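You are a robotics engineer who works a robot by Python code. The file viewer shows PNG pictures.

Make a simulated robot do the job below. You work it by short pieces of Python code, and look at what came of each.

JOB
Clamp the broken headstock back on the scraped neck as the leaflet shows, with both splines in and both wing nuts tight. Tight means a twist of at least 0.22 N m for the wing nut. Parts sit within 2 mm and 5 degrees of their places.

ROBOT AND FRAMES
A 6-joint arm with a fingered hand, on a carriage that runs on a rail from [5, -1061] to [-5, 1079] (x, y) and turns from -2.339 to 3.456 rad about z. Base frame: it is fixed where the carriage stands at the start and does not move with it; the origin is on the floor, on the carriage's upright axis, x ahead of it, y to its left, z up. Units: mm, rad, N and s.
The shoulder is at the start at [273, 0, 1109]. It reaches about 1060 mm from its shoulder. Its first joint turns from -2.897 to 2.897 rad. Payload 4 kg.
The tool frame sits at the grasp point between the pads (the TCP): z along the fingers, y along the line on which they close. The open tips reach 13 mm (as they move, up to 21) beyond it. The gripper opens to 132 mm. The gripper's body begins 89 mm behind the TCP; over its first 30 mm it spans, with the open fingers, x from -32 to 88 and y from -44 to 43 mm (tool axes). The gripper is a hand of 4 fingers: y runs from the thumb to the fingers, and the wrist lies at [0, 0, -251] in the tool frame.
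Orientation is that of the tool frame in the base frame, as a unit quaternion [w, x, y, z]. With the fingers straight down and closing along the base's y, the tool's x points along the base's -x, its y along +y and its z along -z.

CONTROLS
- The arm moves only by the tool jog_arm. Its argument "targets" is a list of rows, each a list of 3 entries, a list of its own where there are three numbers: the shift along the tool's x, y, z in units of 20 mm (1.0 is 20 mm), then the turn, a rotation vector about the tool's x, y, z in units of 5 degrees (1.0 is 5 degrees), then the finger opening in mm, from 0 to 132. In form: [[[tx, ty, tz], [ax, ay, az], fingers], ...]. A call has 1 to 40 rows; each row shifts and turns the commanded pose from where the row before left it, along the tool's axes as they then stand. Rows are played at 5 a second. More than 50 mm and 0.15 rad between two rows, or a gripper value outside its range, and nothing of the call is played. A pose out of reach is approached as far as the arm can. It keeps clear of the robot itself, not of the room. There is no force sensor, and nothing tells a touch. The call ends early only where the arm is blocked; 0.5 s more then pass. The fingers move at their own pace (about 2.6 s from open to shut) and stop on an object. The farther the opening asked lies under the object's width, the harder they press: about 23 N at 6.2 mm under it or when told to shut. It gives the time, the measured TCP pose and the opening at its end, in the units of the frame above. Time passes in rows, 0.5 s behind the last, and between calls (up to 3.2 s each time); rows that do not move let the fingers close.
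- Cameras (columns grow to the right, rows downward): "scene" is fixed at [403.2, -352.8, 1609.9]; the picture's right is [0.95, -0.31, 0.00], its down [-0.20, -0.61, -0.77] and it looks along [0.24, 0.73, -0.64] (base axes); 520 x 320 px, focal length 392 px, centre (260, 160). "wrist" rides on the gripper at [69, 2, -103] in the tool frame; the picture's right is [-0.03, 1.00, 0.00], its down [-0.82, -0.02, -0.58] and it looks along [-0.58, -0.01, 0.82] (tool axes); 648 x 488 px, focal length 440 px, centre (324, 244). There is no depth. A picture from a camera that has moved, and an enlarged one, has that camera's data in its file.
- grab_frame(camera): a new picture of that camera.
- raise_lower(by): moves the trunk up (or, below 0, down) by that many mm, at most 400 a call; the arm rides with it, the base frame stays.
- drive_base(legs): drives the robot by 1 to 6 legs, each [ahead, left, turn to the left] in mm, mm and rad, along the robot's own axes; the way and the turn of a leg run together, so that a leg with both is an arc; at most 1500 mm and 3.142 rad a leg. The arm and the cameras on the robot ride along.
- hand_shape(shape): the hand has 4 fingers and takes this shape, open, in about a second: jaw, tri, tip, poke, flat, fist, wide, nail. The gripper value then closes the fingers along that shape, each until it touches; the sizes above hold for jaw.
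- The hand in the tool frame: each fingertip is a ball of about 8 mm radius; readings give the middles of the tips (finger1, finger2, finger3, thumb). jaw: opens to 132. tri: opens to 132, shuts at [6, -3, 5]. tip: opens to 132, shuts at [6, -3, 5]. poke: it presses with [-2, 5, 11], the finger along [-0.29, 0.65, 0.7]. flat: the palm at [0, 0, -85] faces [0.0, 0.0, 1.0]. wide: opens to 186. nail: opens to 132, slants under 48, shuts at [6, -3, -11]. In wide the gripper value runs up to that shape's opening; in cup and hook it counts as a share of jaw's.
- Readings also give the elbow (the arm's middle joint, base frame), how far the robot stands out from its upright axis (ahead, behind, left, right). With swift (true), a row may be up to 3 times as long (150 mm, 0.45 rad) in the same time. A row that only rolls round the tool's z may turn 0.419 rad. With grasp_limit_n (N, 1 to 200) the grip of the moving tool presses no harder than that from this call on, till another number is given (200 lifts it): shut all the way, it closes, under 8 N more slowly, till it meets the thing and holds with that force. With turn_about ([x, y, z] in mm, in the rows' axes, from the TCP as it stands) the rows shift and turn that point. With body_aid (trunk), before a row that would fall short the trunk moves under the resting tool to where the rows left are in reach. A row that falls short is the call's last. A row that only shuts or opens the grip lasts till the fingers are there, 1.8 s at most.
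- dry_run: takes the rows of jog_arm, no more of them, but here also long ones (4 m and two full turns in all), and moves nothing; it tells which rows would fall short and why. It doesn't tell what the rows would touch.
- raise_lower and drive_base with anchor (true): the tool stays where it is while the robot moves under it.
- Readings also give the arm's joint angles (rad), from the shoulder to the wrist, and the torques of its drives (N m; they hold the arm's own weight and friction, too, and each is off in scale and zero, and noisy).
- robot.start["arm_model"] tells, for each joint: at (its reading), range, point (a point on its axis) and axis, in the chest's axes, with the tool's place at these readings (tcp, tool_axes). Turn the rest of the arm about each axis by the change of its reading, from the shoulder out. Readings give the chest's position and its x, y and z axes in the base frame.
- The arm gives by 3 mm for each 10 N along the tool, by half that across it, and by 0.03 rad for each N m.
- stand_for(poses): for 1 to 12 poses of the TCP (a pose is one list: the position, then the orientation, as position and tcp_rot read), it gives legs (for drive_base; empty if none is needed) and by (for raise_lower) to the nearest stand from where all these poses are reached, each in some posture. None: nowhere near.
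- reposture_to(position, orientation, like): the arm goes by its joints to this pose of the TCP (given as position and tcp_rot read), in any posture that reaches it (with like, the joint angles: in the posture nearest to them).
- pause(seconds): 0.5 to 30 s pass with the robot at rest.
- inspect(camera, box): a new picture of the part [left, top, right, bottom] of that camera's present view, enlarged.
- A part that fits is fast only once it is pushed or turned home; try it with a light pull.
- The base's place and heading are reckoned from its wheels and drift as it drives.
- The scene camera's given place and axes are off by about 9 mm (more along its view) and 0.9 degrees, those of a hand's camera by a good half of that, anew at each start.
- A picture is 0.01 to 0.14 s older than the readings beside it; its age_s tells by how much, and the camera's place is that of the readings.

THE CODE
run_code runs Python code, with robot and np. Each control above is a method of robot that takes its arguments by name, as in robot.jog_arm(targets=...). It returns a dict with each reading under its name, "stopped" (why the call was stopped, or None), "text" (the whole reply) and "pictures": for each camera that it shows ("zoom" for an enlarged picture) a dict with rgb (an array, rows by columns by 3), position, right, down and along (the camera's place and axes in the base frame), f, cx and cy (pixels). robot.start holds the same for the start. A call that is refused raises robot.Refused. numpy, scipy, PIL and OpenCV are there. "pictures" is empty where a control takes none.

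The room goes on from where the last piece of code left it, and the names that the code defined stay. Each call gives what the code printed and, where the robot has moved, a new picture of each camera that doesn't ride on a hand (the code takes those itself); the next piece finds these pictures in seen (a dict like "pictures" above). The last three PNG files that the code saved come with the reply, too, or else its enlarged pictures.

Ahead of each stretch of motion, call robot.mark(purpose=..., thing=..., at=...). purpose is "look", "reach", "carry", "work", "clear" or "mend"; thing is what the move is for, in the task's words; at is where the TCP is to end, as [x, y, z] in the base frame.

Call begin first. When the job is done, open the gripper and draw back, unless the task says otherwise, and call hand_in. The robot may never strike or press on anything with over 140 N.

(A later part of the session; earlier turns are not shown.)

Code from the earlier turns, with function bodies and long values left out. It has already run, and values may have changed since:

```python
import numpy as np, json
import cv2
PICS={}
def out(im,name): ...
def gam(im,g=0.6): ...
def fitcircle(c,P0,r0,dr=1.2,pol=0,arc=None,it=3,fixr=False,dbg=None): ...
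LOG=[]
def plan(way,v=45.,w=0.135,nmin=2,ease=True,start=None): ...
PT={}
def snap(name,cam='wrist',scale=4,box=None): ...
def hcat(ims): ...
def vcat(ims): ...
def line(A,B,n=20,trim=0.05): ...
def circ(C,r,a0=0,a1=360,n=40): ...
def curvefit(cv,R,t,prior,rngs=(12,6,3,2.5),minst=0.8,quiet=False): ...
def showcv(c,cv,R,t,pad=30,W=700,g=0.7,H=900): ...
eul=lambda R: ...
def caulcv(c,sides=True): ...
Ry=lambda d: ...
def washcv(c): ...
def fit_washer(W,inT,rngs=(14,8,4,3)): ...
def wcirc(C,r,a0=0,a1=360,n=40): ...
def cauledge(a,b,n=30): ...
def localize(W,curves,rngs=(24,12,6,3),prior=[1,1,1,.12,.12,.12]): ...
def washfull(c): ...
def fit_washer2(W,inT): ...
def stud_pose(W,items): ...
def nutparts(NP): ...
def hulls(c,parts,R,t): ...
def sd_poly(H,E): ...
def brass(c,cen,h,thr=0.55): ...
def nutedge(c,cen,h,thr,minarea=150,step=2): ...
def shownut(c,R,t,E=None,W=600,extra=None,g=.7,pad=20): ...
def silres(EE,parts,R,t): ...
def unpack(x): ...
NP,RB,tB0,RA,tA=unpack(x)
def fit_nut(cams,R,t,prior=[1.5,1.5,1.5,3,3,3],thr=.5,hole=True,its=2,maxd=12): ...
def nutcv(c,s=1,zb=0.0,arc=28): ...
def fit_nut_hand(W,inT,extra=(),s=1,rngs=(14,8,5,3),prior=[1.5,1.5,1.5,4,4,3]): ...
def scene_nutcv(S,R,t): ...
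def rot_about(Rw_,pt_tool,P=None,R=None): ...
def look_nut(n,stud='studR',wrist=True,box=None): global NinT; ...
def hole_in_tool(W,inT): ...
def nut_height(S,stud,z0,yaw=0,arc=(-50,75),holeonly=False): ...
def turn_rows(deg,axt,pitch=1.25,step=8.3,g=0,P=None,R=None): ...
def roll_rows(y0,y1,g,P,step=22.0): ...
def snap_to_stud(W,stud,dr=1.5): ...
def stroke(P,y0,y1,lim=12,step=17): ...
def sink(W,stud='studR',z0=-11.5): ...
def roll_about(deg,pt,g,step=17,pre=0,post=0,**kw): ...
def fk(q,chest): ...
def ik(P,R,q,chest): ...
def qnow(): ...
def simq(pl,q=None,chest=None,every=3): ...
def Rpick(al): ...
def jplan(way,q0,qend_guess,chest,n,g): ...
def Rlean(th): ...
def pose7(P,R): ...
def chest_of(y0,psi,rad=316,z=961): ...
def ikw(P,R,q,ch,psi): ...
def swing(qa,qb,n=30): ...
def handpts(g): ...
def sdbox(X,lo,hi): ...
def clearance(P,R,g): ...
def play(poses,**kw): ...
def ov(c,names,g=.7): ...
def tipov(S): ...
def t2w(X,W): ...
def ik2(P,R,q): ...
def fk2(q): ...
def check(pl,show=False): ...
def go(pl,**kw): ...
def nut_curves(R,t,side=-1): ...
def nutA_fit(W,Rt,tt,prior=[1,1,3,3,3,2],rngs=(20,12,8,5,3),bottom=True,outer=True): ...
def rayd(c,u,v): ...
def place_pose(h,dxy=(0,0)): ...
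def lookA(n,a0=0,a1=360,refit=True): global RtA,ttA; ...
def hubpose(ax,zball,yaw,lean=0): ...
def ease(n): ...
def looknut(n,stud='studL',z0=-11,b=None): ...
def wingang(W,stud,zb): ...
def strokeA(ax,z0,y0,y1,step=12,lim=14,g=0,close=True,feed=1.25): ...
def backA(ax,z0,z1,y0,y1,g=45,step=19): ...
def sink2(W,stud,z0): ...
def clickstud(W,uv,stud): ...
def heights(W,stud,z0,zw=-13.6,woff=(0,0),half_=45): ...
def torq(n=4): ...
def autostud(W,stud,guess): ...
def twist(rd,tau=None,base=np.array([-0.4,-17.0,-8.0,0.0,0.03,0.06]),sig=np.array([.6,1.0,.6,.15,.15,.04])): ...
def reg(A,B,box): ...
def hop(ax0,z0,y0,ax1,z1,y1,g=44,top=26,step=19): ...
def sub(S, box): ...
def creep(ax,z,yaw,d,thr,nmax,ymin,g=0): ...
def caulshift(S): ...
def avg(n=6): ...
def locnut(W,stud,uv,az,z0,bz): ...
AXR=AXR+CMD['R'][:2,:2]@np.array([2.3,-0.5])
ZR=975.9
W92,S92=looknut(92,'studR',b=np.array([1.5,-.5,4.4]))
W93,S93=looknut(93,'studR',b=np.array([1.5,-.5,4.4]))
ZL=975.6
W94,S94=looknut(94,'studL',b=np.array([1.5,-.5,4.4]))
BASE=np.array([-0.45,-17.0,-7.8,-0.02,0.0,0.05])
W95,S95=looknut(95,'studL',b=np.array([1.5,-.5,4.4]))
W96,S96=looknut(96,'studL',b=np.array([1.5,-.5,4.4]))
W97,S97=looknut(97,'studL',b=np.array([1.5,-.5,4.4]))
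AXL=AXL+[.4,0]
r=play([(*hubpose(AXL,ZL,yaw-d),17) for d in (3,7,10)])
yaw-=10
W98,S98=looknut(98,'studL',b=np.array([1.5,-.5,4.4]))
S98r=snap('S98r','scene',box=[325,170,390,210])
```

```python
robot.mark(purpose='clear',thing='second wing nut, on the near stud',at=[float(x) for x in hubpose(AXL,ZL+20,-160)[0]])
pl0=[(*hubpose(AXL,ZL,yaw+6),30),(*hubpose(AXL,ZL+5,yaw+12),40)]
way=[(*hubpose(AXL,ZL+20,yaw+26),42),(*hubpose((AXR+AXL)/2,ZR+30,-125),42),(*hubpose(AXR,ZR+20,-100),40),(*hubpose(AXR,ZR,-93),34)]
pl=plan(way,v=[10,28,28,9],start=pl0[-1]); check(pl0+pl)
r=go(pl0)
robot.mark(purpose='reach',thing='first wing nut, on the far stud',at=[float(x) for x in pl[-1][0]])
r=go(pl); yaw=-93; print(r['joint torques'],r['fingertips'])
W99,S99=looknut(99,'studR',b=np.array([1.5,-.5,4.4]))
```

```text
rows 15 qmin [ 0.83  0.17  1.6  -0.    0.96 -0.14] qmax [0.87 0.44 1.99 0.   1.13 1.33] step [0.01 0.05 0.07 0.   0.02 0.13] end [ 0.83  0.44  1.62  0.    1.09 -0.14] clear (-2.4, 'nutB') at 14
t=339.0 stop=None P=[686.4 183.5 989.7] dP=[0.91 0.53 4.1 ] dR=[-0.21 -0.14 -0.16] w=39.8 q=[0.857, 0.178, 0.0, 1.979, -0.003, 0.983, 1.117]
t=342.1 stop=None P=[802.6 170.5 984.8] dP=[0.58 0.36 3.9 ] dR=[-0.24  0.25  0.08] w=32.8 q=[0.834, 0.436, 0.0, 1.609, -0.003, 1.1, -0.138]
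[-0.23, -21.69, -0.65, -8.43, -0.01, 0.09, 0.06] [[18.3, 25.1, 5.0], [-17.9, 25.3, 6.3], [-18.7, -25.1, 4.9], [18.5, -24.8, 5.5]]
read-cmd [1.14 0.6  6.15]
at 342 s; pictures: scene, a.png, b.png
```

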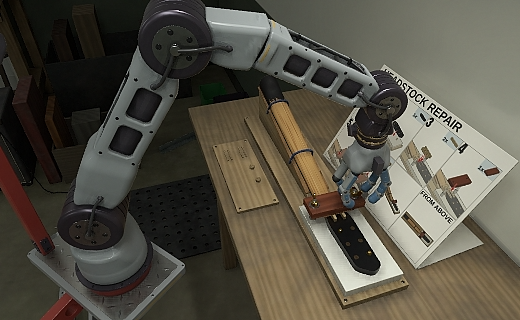

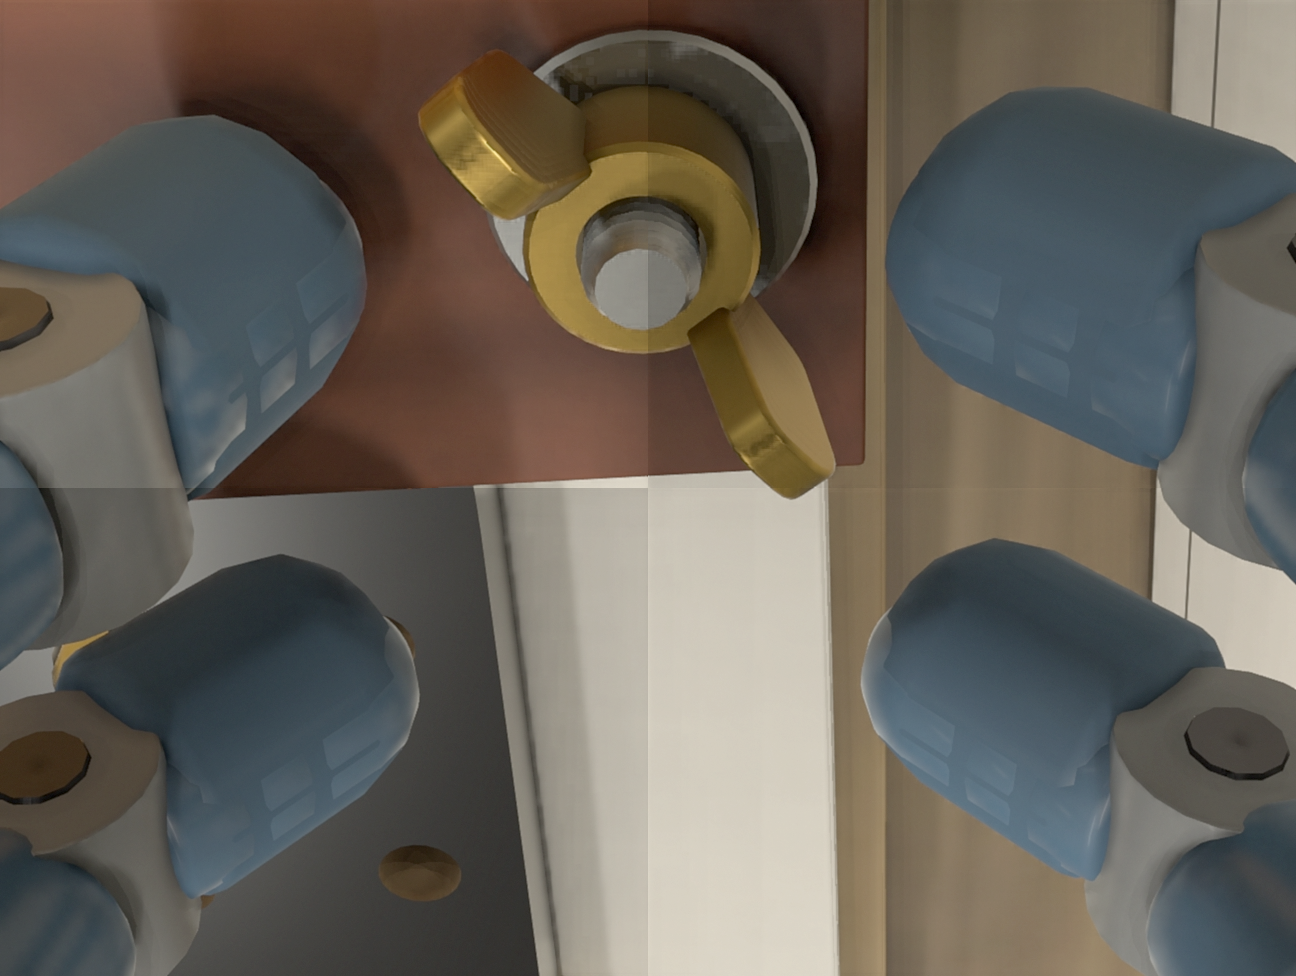

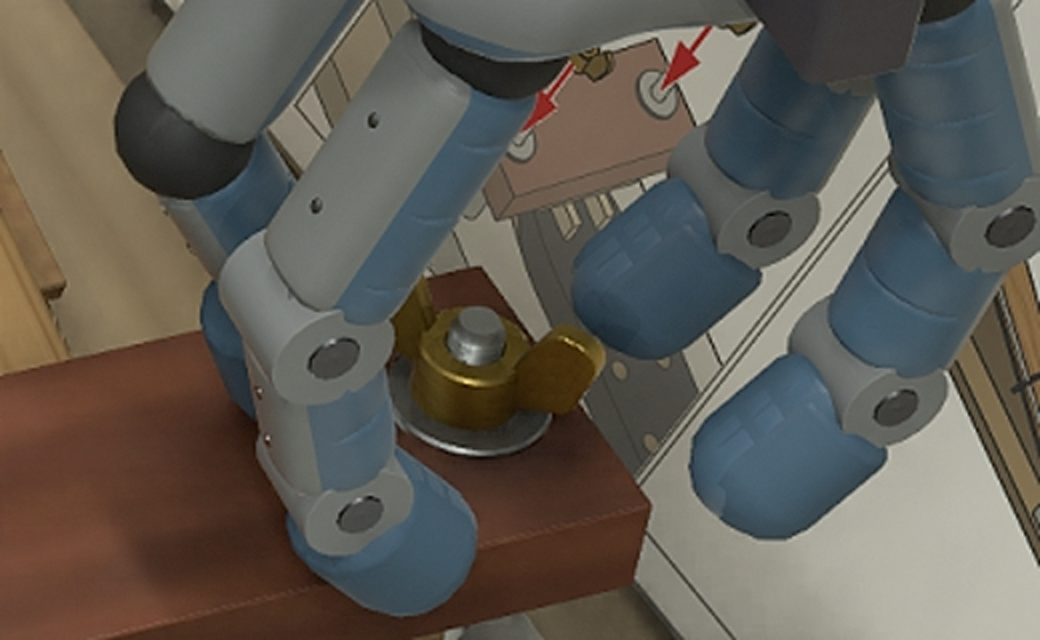

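```python
print(clickstud(W99,(641,289),'studR'),wingang(W99,'studR',-14.9),W99['tR'].T@(PT['studR']-W99['tP']))
BASE=np.array([-0.5,-22.0,-8.35,-0.02,0.05,0.05])
robot.mark(purpose='work',thing='first wing nut, on the far stud',at=[float(x) for x in hubpose(AXR,ZR,-124)[0]])
n=6; u=ease(n)
pl=[(*hubpose(AXR,ZR,-93),17)]*2+[(*hubpose(AXR,ZR,-93-29*s),17) for s in u]
r=go(pl,grasp_limit_n=200); yaw=-122; w=twist(r,base=BASE); print(yaw,r['joint torques'],w)
for i in range(6):
    if w[3]>0.40 or abs(w[:3]).max()>9: break
    d=4. if i<2 else 7.
    r=play([(*hubpose(AXR,ZR,yaw-d/2),17),(*hubpose(AXR,ZR,yaw-d),17)]); yaw-=d; w=twist(r,base=BASE); print(yaw,r['joint torques'],w)
W100,S100=looknut(100,'studR',b=np.array([1.5,-.5,4.4]))
T=avg(3)
clickstud(W100,(640,278),'studR'); print(wingang(W100,'studR',-14.9))
```

```text
2.951816054945479 (125.0, np.float64(37.872309348990925)) [17.87  0.61  2.41]
t=344.6 stop=None P=[793.2 173.  985.5] dP=[-0.08  0.26  4.6 ] dR=[-0.26 -0.01  0.31] w=18.2 q=[0.834, 0.414, 0.0, 1.642, -0.003, 1.086, 0.365]
-122 [0.75, -21.44, -0.33, -7.53, -0.26, 0.2, 0.35] [-1.73  0.01  1.31  0.3 ]
t=345.5 stop=None P=[793.4 173.8 986.1] dP=[1.19 0.37 5.2 ] dR=[-0.15  0.05  1.38] w=18.7 q=[0.833, 0.414, 0.0, 1.644, -0.003, 1.084, 0.421]
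-126.0 [0.96, -20.89, -0.55, -8.79, 0.39, -0.05, 0.91] [-0.04  0.7   0.58  0.85]
read-cmd [0.49 0.41 6.62]
tau [  0.41 -20.92  -0.4   -8.44   0.47  -0.25   0.96] sd [0.43 0.21 0.18 0.49 0.14 0.14 0.09] t7 [0.91 0.87 1.06 1.02] F, twist [0.75 1.07 1.52 0.9 ]
(124.0, np.float64(68.75843508757708))
at 347 s; pictures: scene, a.png, b.png
```

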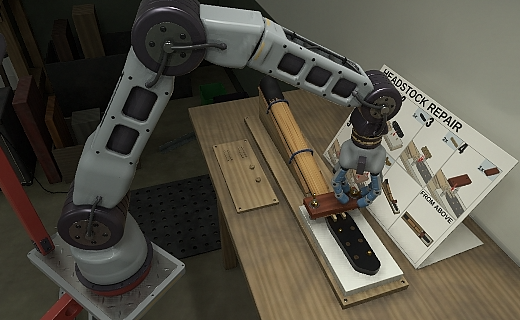

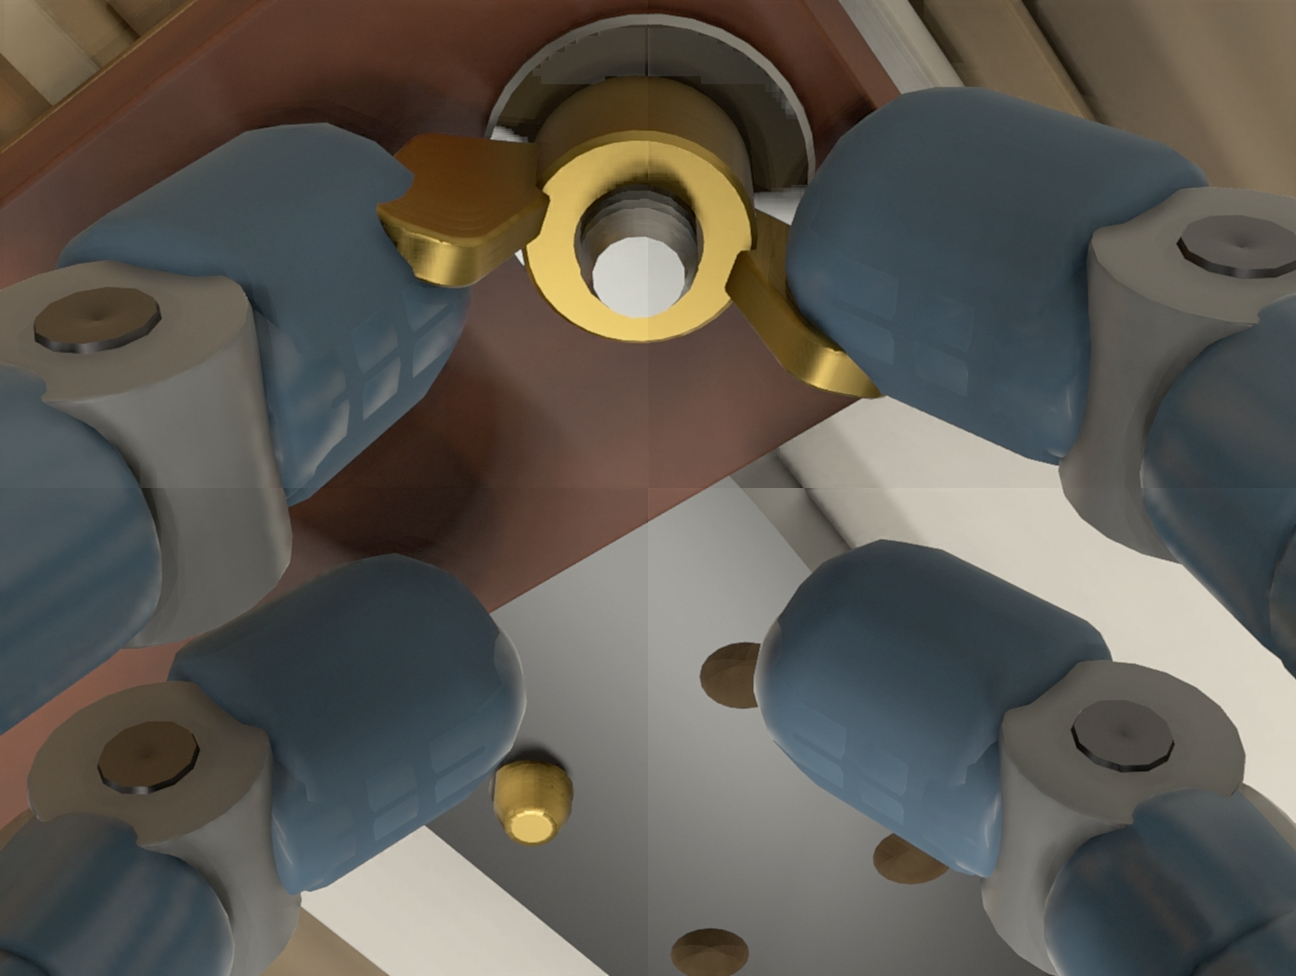

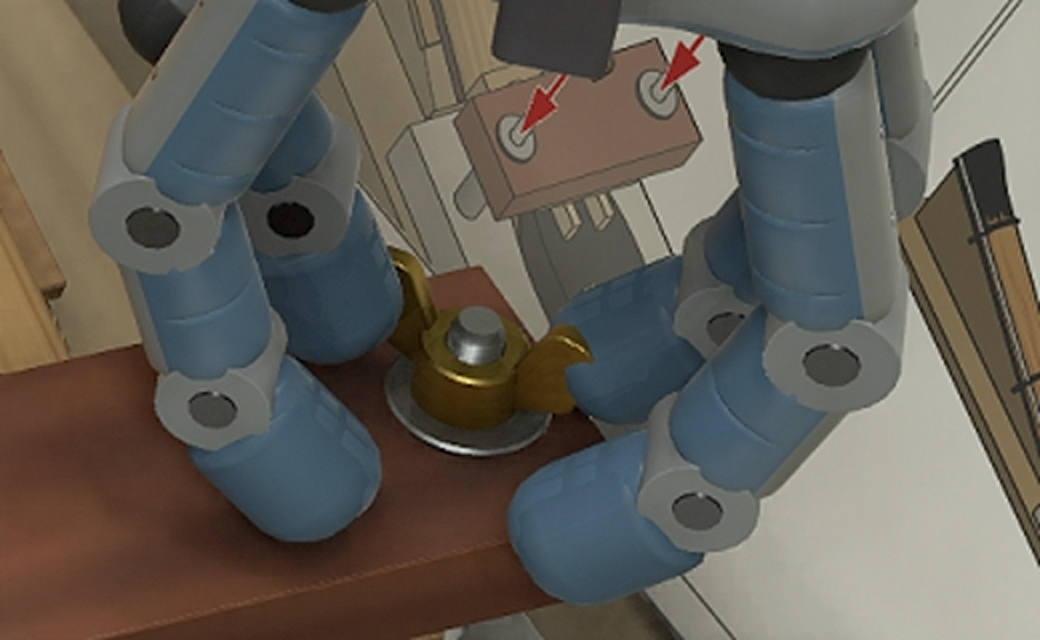

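```python
robot.mark(purpose='clear',thing='first wing nut, on the far stud',at=[float(x) for x in hubpose(AXR,ZR+5,-112)[0]])
r=go([(*hubpose(AXR,ZR,-118),30),(*hubpose(AXR,ZR+5,-112),40)]); yaw=-112; print(r['joint torques'])
def depth(W,stud):
    C=PT[stud]; H=NP['H']; v=W['position']-C; a=np.degrees(np.arctan2(v[1],v[0]))
    Ps,r_,_=fitcircle(W,C,2.95,dr=.3); Ps,r_,_=fitcircle(W,Ps,r_,dr=.15)
    Pb,rb,_=fitcircle(W,Ps+[0,0,-4.7],4.35,dr=.3)
    cv=[(W,circ((0,0,H),4.35,a-95,a+95,50))]
    _,tn=curvefit(cv,np.eye(3),Ps+[0,0,-15],[.02,.02,1,.02,.02,.01],rngs=(5,3,2),quiet=True,minst=.4)
    cv2_=[(W,circ((0,0,H-.2),7.7,a+140,a+220,30))]
    _,tm=curvefit(cv2_,np.eye(3),Ps+[0,0,-15],[.02,.02,1,.02,.02,.01],rngs=(5,3,2),quiet=True,minst=.4)
    print(W['name'],stud,'r',round(r_,2),'bore',round(tn[2]-C[2],2),'rim',round(tm[2]-C[2],2),'mean',round((tn[2]+tm[2])/2-C[2],2))
for W,s in ((W92,'studR'),(W93,'studR'),(W99,'studR'),(W100,'studR'),(W94,'studL'),(W95,'studL'),(W96,'studL'),(W97,'studL'),(W98,'studL')): depth(W,s)
S101=snap('S101','scene',box=[295,175,375,225]); caulshift(S101)
out(cv2.resize(gam(S101['rgb'][:400,:700],.8),None,fx=2,fy=2,interpolation=cv2.INTER_CUBIC),'a.png')
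```

```text
t=347.9 stop=None P=[795.5 172.  989.5] dP=[-0.63  0.66  3.6 ] dR=[ 0.06 -0.09  0.08] w=39.3 q=[0.834, 0.415, 0.0, 1.627, -0.002, 1.098, 0.194]
[-0.54, -21.32, -0.64, -8.1, -0.11, 0.05, 0.2]
W92 studR r 2.92 bore -14.69 rim -15.2 mean -14.95
W93 studR r 2.92 bore -14.71 rim -15.2 mean -14.95
W99 studR r 2.94 bore -14.91 rim -14.85 mean -14.88
W100 studR r 2.93 bore -14.71 rim -15.13 mean -14.92
W94 studL r 2.91 bore -14.56 rim -14.75 mean -14.65
W95 studL r 2.93 bore -14.64 rim -15.06 mean -14.85
W96 studL r 2.93 bore -14.58 rim -15.05 mean -14.82
W97 studL r 2.92 bore -14.66 rim -15.1 mean -14.88
W98 studL r 2.95 bore -15.04 rim -14.36 mean -14.7
near corner [-3.05, -1.45, 0.99]; far corner [-1.2, 5.0, 0.82]; near washer [-2.09, -0.82, 0.77]; spline1 [-1.19, -0.22, 0.98]; spline2 [-0.89, -0.42, 0.96];
at 348 s; pictures: scene, a.png
```

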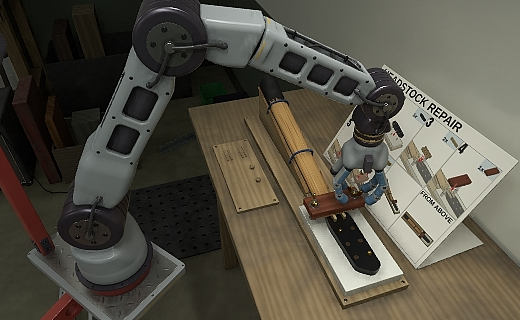

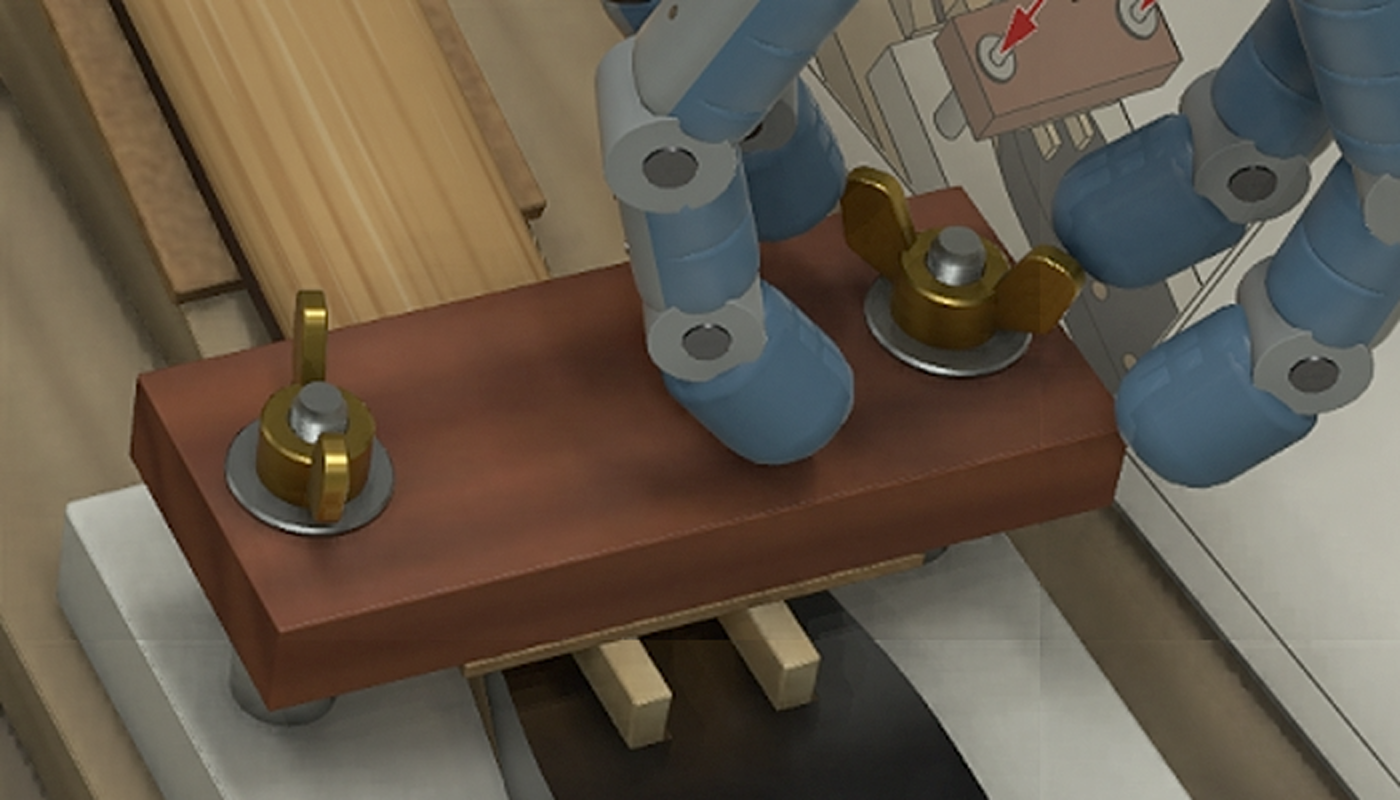

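```python
way=[(*hubpose(AXR,ZR+20,-115),42),(*hubpose((AXR+AXL)/2,ZR+30,-130),42),(*hubpose(AXL,ZL+20,-144),40),(*hubpose(AXL,ZL,-147),32)]
pl=plan(way,v=[10,28,28,9]); check(pl)
robot.mark(purpose='reach',thing='second wing nut, on the near stud',at=[float(x) for x in pl[-1][0]])
r=go(pl); yaw=-147; print(r['joint torques'],r['fingertips'])
W102,S102=looknut(102,'studL',b=np.array([1.5,-.5,4.4]))
```

```text
rows 10 qmin [ 0.83  0.18  1.62 -0.    0.97  0.19] qmax [0.87 0.41 1.98 0.   1.12 0.77] step [0.01 0.07 0.1  0.   0.04 0.11] end [0.87 0.19 1.98 0.   0.97 0.77] clear (-1.2, 'nutB') at 0
t=350.3 stop=None P=[688.2 177.4 985.2] dP=[ 0.23 -0.12  4.6 ] dR=[ 0.    0.   -0.12] w=31.4 q=[0.869, 0.194, 0.0, 1.972, 0.0, 0.977, 0.771]
[-0.4, -15.6, -0.3, -7.77, -0.05, -0.06, 0.07] [[18.0, 23.7, 5.8], [-18.3, 24.0, 5.8], [-17.9, -24.2, 5.0], [17.7, -25.0, 4.5]]
read-cmd [ 0.98 -0.08  5.21]
at 350 s; pictures: scene, a.png, b.png
```

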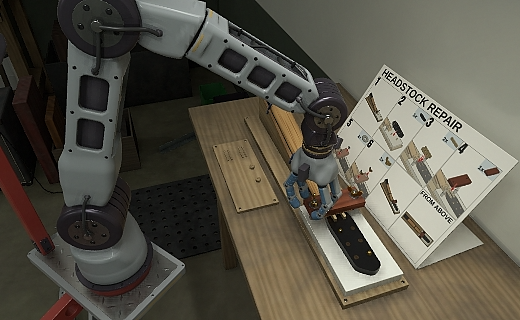

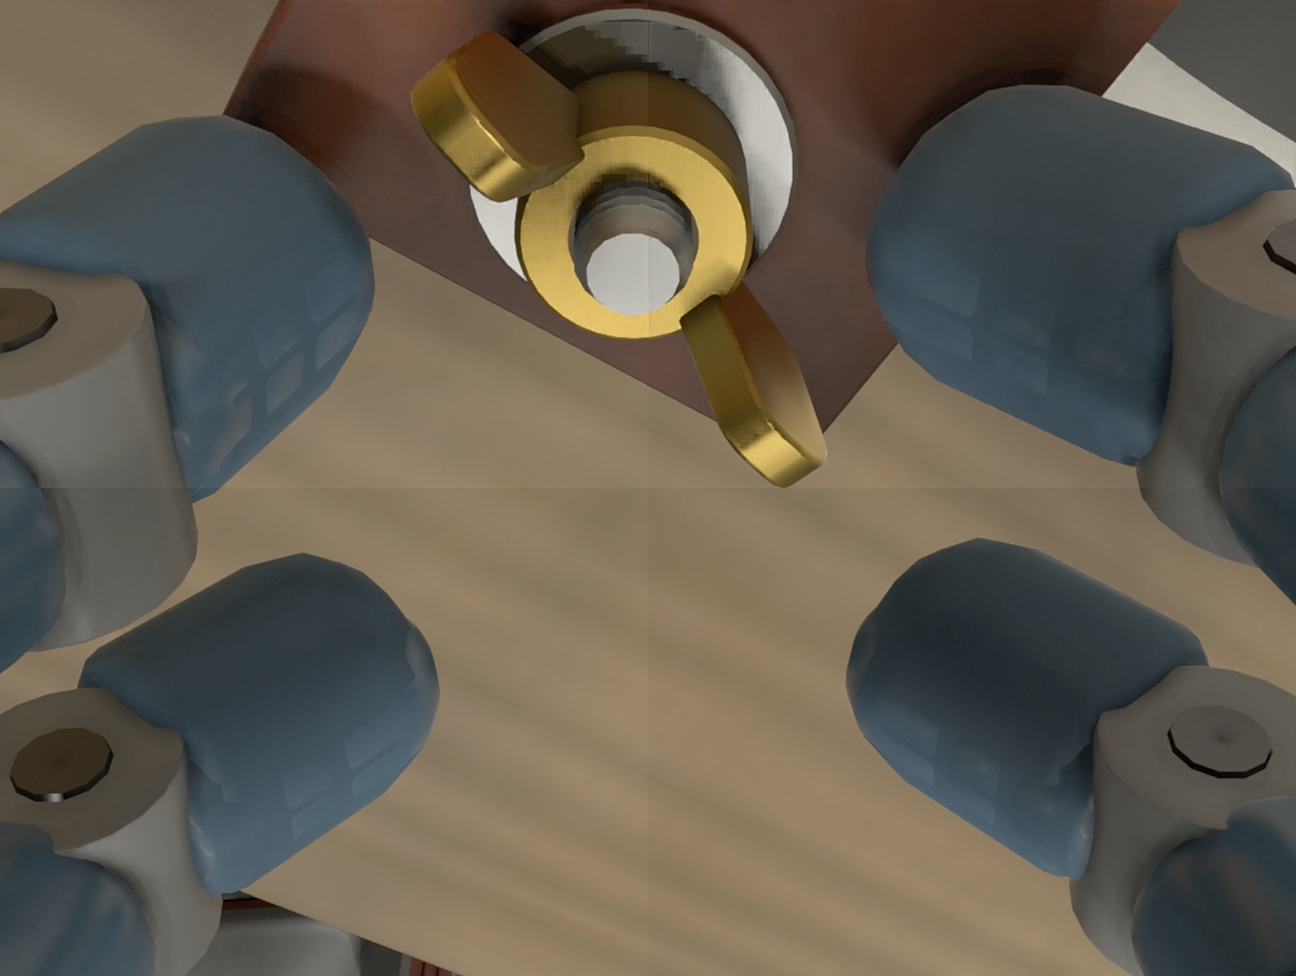

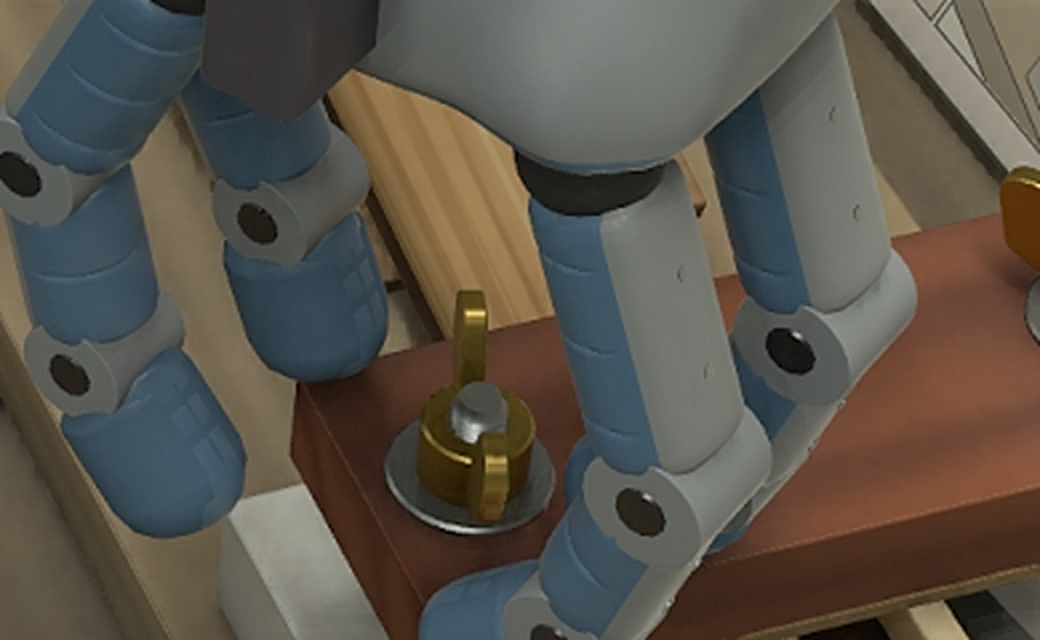

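```python
print(clickstud(W102,(632,274),'studL'),wingang(W102,'studL',-14.9)); depth(W102,'studL')
BASE=np.array([-0.45,-16.0,-7.7,-0.02,0.0,0.05])
robot.mark(purpose='work',thing='second wing nut, on the near stud',at=[float(x) for x in hubpose(AXL,ZL,-195)[0]])
n=6; u=ease(n)
pl=[(*hubpose(AXL,ZL,-147),17)]*2+[(*hubpose(AXL,ZL,-147-31*s),17) for s in u]
r=go(pl,grasp_limit_n=200); yaw=-178; w=twist(r,base=BASE); print(yaw,r['joint torques'],w)
for i in range(9):
    if w[3]>0.47 or abs(w[:3]).max()>9: break
    d=3.
    r=play([(*hubpose(AXL,ZL,yaw-d),17)]); yaw-=d; w=twist(r,base=BASE); print(yaw,r['joint torques'],w)
W103,S103=looknut(103,'studL',b=np.array([1.5,-.5,4.4]))
T=avg(2)
clickstud(W103,(640,278),'studL'); print(wingang(W103,'studL',-15))
```

```text
2.9473489581332744 (70.0, np.float64(36.90924477728345))
W102 studL r 2.94 bore -14.88 rim -15.19 mean -15.03
t=352.8 stop=None P=[686.7 187.9 985.5] dP=[1.81 1.15 4.9 ] dR=[-0.11 -0.    0.18] w=16.7 q=[0.848, 0.182, 0.0, 1.986, 0.0, 0.972, 1.326]
-178 [0.2, -15.29, -0.77, -6.42, 0.11, 0.66, 0.41] [-2.48 -0.19  0.91  0.37]
t=353.4 stop=None P=[686.3 188.2 984.9] dP=[1.43 0.5  4.3 ] dR=[-0.   -0.23  0.77] w=17.3 q=[0.846, 0.18, 0.0, 1.988, -0.002, 0.969, 1.374]
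-181.0 [-0.21, -14.92, -0.66, -6.82, 0.2, 0.46, 0.45] [-1.53 -0.4   1.22  0.41]
t=354.2 stop=None P=[686.  189.  985.7] dP=[1.11 0.35 5.1 ] dR=[-0.24 -0.22  0.56] w=17.5 q=[0.843, 0.18, 0.0, 1.99, -0.003, 0.97, 1.433]
-184.0 [0.03, -15.44, -0.53, -7.96, 0.31, 0.18, 0.42] [-0.47 -0.42 -0.38  0.38]
t=354.9 stop=None P=[686.7 190.  986. ] dP=[1.73 0.4  5.4 ] dR=[-0.25 -0.33  0.58] w=16.8 q=[0.841, 0.18, 0.0, 1.99, -0.005, 0.969, 1.489]
-187.0 [-0.21, -15.3, -0.22, -6.77, 0.28, 0.75, 0.36] [-2.7  -0.7   0.07  0.32]
t=355.6 stop=None P=[686.4 192.  985. ] dP=[1.31 1.45 4.4 ] dR=[-0.11  0.01  0.48] w=17.4 q=[0.838, 0.182, 0.0, 1.988, -0.005, 0.974, 1.546]
-190.0 [0.11, -15.44, -0.65, -7.06, 0.36, 0.09, 0.4] [-0.26 -0.51  1.36  0.36]
t=356.3 stop=None P=[686.8 192.5 985.1] dP=[1.53 1.02 4.5 ] dR=[-0.1   0.13  0.6 ] w=18.0 q=[0.836, 0.183, 0.0, 1.986, -0.005, 0.976, 1.597]
-193.0 [-0.34, -15.17, -0.68, -7.64, 0.33, 0.35, 0.48] [-1.15 -0.53 -0.06  0.44]
t=357.0 stop=None P=[687.9 192.7 984.3] dP=[2.41 0.29 3.7 ] dR=[-0.36 -0.07  0.71] w=17.7 q=[0.834, 0.182, 0.0, 1.988, -0.007, 0.972, 1.651]
-196.0 [-0.7, -15.98, -0.74, -5.87, 0.48, 0.81, 0.47] [-3.3  -1.05  0.68  0.44]
t=357.5 stop=None P=[686.9 194.3 985.5] dP=[1.14 0.98 4.9 ] dR=[-0.38 -0.17  0.81] w=17.1 q=[0.833, 0.18, 0.0, 1.99, -0.007, 0.969, 1.707]
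-199.0 [-0.82, -15.62, -0.46, -6.62, 0.44, 0.85, 0.52] [-3.34 -0.74 -0.32  0.48]
read-cmd [1.56 0.33 6.5 ]
tau [ -0.78 -15.57  -0.33  -6.76   0.41   0.78   0.48] sd [0.05 0.37 0.12 0.18 0.04 0.07 0.04] t7 [0.52 0.44 0.48] F, twist [-3.03 -0.69 -0.28  0.44]
(44.0, np.float64(62.20543031965835))
at 359 s; pictures: scene, a.png, b.png
```

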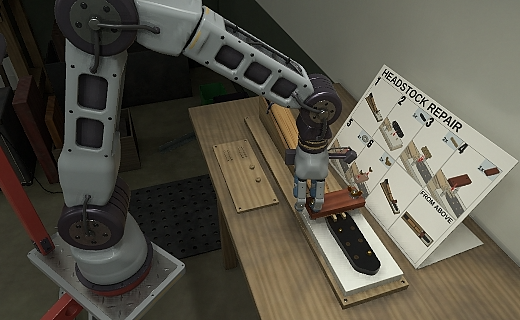

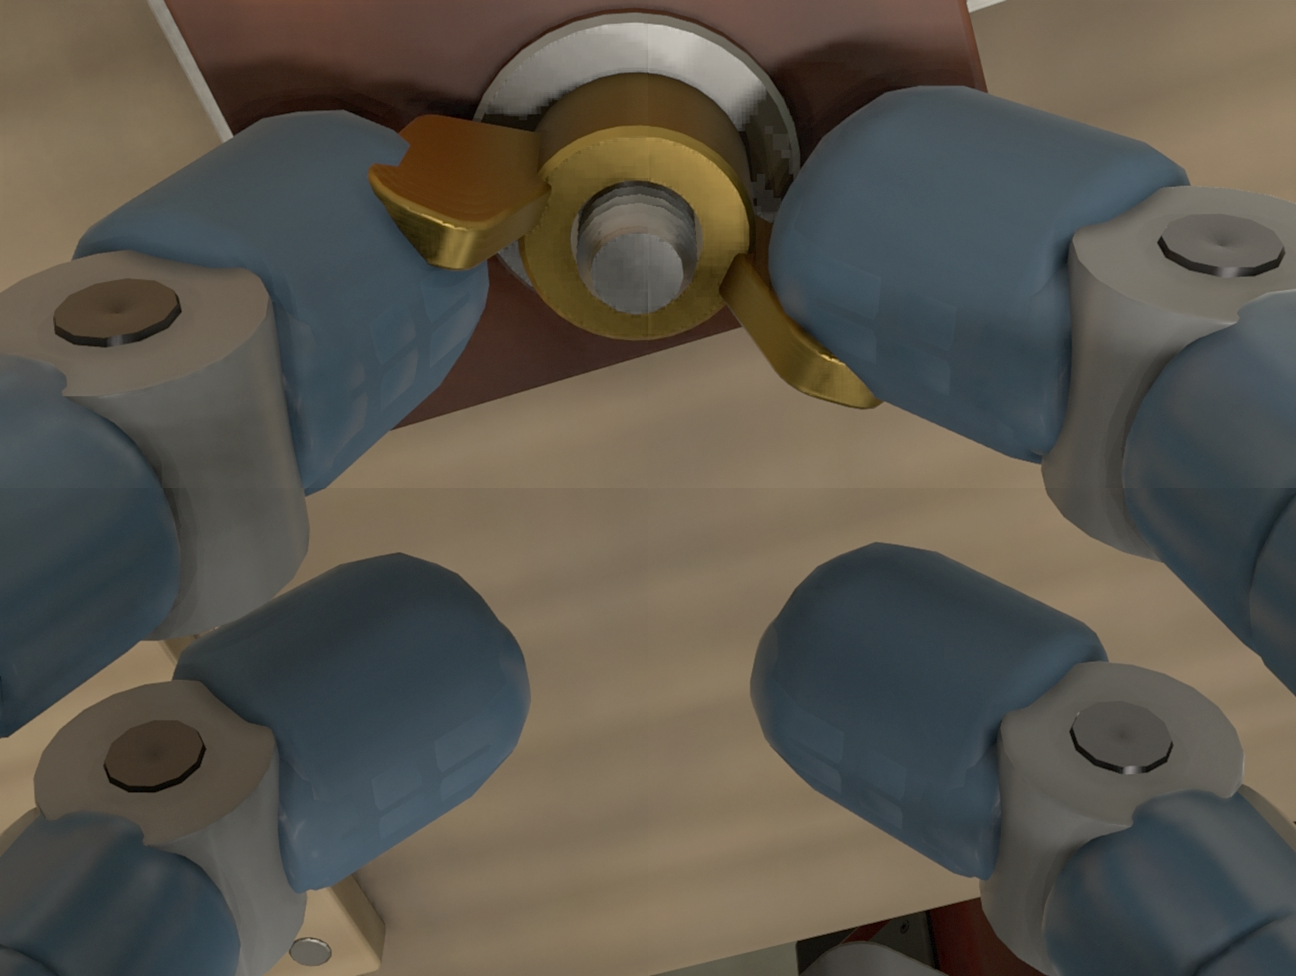

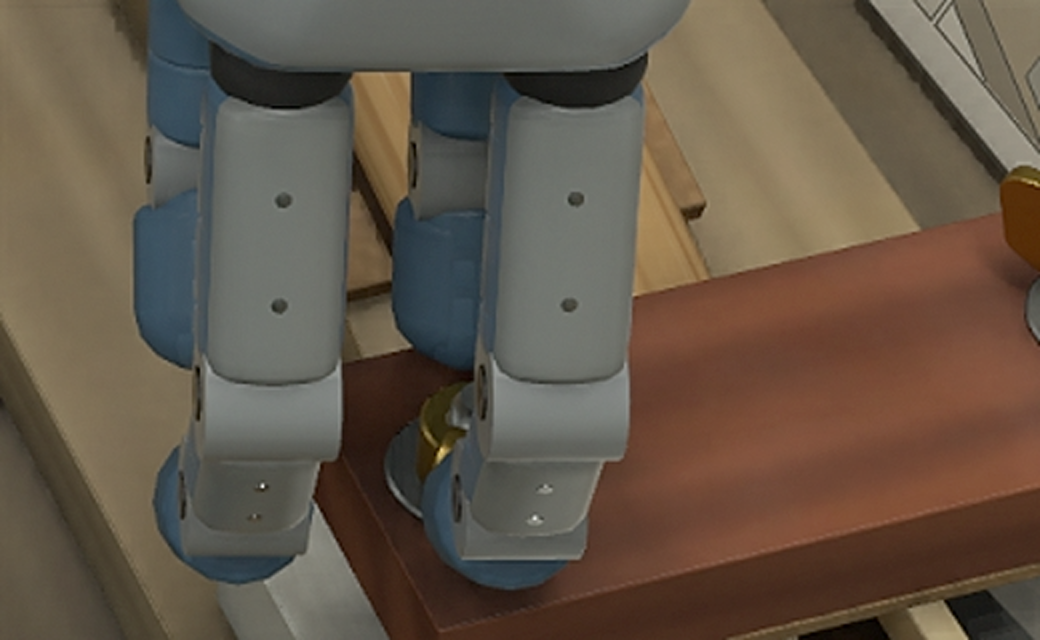

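```python
for i,l in enumerate(LOG):
    t=l[3]['t']
    if 105<t<154:
        R=l[1]; print(i,t,'yaw',round(np.degrees(np.arctan2(-R[1,0],-R[0,0])),1),'z',round(l[0][2],1),'g',l[2],'q7',l[3]['joint angles'][6],'t7',l[3]['joint torques'][6])
ims=[cv2.resize(gam(PICS[k]['rgb'],.7),(480,int(480*PICS[k]['rgb'].shape[0]/PICS[k]['rgb'].shape[1])),interpolation=cv2.INTER_AREA) for k in ('W49','W50','W51','W52','W53','W54','W55') if k in PICS]
for k in ('W49','W50','W51','W52','W53','W54','W55'):
    W=PICS[k]; print(k,round(np.degrees(np.arctan2(-W['cR'][1,0],-W['cR'][0,0])),1),round(W['cP'][2],1),end=' ')
    try: print(wingang(W,'studR',-11)); depth(W,'studR') if False else None
    except Exception as e: print(e)
out(vcat([hcat(ims[:3]),hcat(ims[3:6]),hcat(ims[6:])]),'a.png')
```

```text
49 106.1 yaw -25.3 z 936.4 g 24 q7 -0.297 t7 -0.01
50 107.6 yaw -25.6 z 910.0 g 13.0 q7 -0.29 t7 0.08
51 109.1 yaw -25.6 z 908.7 g 0 q7 -0.286 t7 0.03
52 110.2 yaw -25.6 z 922.7 g 0.0 q7 -0.291 t7 0.03
53 114.4 yaw -28.0 z 1004.3 g 0.0 q7 -0.902 t7 0.06
54 115.4 yaw -28.0 z 999.1 g 0 q7 -0.887 t7 0.06
55 116.3 yaw -28.0 z 996.1 g 0 q7 -0.887 t7 0.06
56 117.4 yaw -28.0 z 991.6 g 0 q7 -0.888 t7 0.07
57 123.2 yaw 116.0 z 990.9 g 0 q7 2.852 t7 -0.03
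58 128.9 yaw 83.0 z 990.2 g 32 q7 -2.85 t7 0.07
59 134.3 yaw 110.0 z 988.4 g 0 q7 2.969 t7 0.06
60 140.2 yaw 85.0 z 982.7 g 28 q7 -2.848 t7 0.02
61 141.7 yaw 85.0 z 982.2 g 0 q7 -2.848 t7 -0.01
62 146.5 yaw -85.0 z 982.2 g 0 q7 0.063 t7 0.08
63 152.0 yaw 110.0 z 982.2 g 0 q7 3.0 t7 0.08
64 153.6 yaw 110.0 z 982.2 g 32 q7 3.004 t7 0.02
W49 -28.0 996.1 (148.0, np.float64(-3.999029186288908))
W50 -28.0 991.6 (148.0, np.float64(-3.971208593253351))
W51 116.0 990.9 (113.0, np.float64(-2.8968005903810763))
W52 83.0 990.2 (114.0, np.float64(30.841331133654705))
W53 110.0 988.4 (51.0, np.float64(-58.90856066084871))
W54 85.0 982.7 (54.0, np.float64(-31.08425204947457))
W55 110.0 982.2 (80.0, np.float64(-30.25076517086177))
at 359 s; pictures: a.png
```

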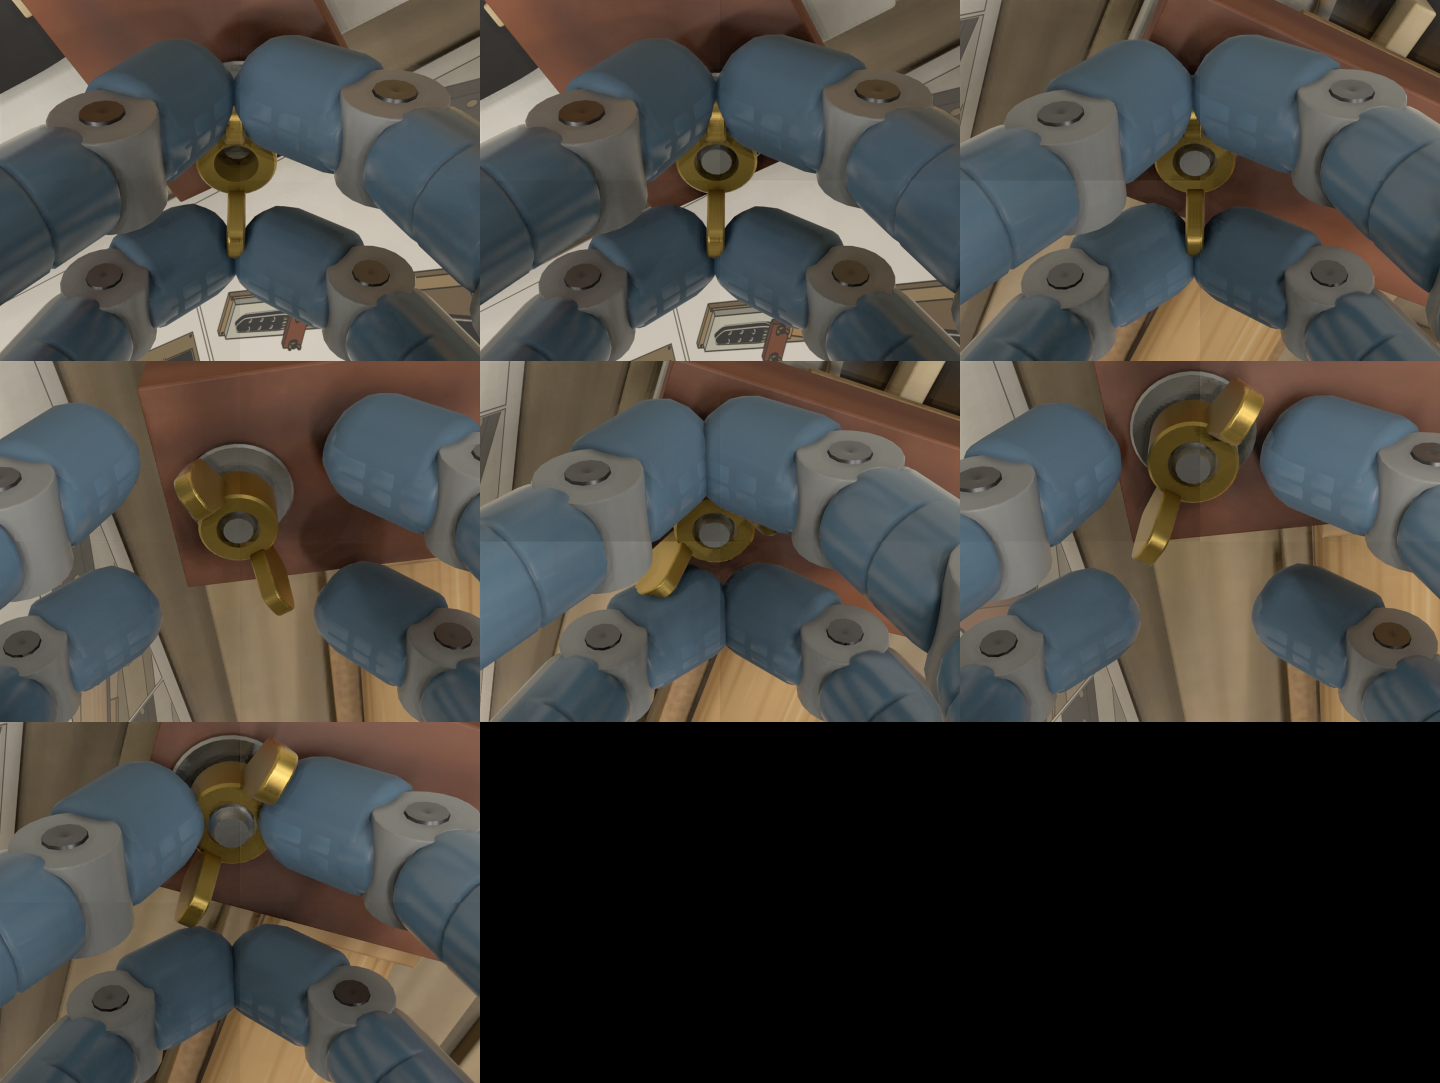

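```python
robot.mark(purpose='work',thing='second wing nut, on the near stud',at=[float(x) for x in hubpose(AXL,ZL,yaw-25)[0]])
AXL=AXL+[.4,0]
for i in range(10):
    d=3.5
    r=play([(*hubpose(AXL,ZL,yaw-d),17)]); yaw-=d; w=twist(r,base=BASE); print(yaw,r['joint torques'],w)
    if w[3]>0.6 or abs(w[:3]).max()>9: break
W104,S104=looknut(104,'studL',b=np.array([1.5,-.5,4.4]))
T=avg(2)
clickstud(W104,(638,272),'studL'); print(wingang(W104,'studL',-15)); depth(W104,'studL')
```

```text
t=359.1 stop=None P=[688.2 194.  983.8] dP=[ 1.66 -0.37  3.2 ] dR=[-0.36 -0.05  0.71] w=18.0 q=[0.829, 0.182, 0.0, 1.988, -0.007, 0.969, 1.772]
-202.5 [-1.32, -15.32, -0.57, -8.01, 0.48, 0.17, 0.44] [-0.79 -1.61 -0.34  0.41]
t=359.9 stop=None P=[688.9 196.1 985.6] dP=[1.92 0.71 5.  ] dR=[-0.39 -0.15  0.57] w=17.1 q=[0.827, 0.183, 0.0, 1.986, -0.007, 0.97, 1.836]
-206.0 [-0.08, -15.39, -0.44, -7.71, 0.36, 0.09, 0.5] [-0.31 -0.41  0.35  0.46]
t=360.3 stop=None P=[688.9 196.3 985. ] dP=[ 1.42 -0.08  4.4 ] dR=[-0.39 -0.13  0.9 ] w=16.1 q=[0.826, 0.182, 0.0, 1.986, -0.007, 0.97, 1.895]
-209.5 [-0.45, -14.91, -0.49, -7.94, 0.27, 0.19, 0.57] [-0.52 -0.15  0.14  0.52]
t=361.0 stop=None P=[690.  197.5 985.1] dP=[1.96 0.16 4.5 ] dR=[-0.5  -0.09  0.48] w=17.4 q=[0.822, 0.183, 0.0, 1.984, -0.007, 0.97, 1.963]
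-213.0 [-0.53, -15.41, -0.48, -7.67, 0.49, 0.31, 0.52] [-1.4  -0.7  -0.25  0.48]
t=361.5 stop=None P=[690.  198.5 984.5] dP=[1.34 0.23 3.9 ] dR=[-0.4  -0.11  0.75] w=17.9 q=[0.82, 0.185, 0.0, 1.983, -0.007, 0.972, 2.023]
-216.5 [-0.53, -15.9, -0.41, -7.08, 0.52, 0.39, 0.46] [-1.94 -0.57 -0.    0.42]
t=362.1 stop=None P=[690.7 199.7 983.9] dP=[1.37 0.55 3.3 ] dR=[-0.51 -0.06  0.48] w=18.0 q=[0.817, 0.187, 0.0, 1.981, -0.009, 0.972, 2.089]
-220.0 [-0.95, -16.08, -0.6, -7.18, 0.6, 0.14, 0.59] [-1.36 -1.19  0.33  0.56]
t=362.8 stop=None P=[690.9 199.8 984.9] dP=[ 0.84 -0.19  4.3 ] dR=[-0.26 -0.02  0.68] w=17.6 q=[0.817, 0.187, 0.0, 1.981, -0.005, 0.97, 2.149]
-223.5 [-0.88, -15.18, -0.3, -7.56, 0.78, 0.16, 0.5] [-1.67 -1.77  0.61  0.48]
t=363.5 stop=None P=[691.3 201.1 984.9] dP=[0.46 0.31 4.3 ] dR=[-0.45 -0.18  0.69] w=17.6 q=[0.813, 0.188, 0.0, 1.979, -0.007, 0.97, 2.217]
-227.0 [-2.39, -16.04, -0.34, -6.72, 1.09, 0.7, 0.47] [-4.86 -1.91 -0.53  0.45]
t=364.0 stop=None P=[692.5 201.3 984.4] dP=[ 0.84 -0.23  3.8 ] dR=[-0.51 -0.27  0.85] w=16.1 q=[0.812, 0.188, 0.0, 1.977, -0.009, 0.97, 2.274]
-230.5 [-1.45, -15.15, -0.69, -6.8, 0.91, 0.49, 0.6] [-3.3  -1.2   0.87  0.57]
t=364.6 stop=None P=[693.6 202.3 985.8] dP=[1.07 0.07 5.2 ] dR=[-0.36  0.05  0.77] w=16.1 q=[0.81, 0.192, 0.0, 1.974, -0.007, 0.976, 2.337]
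-234.0 [-1.58, -16.08, -0.45, -6.98, 0.83, 0.55, 0.57] [-3.57 -0.62 -0.54  0.53]
read-cmd [1.26 0.72 5.48]
tau [ -1.68 -15.84  -0.36  -7.31   0.88   0.53   0.6 ] sd [0.11 0.25 0.11 0.32 0.05 0.02 0.04] t7 [0.57 0.64 0.6 ] F, twist [-3.59 -0.86 -0.81  0.57]
(10.0, np.float64(63.05415323792312))
W104 studL r 2.92 bore -14.86 rim -14.89 mean -14.88
at 366 s; pictures: scene, a.png, b.png
```

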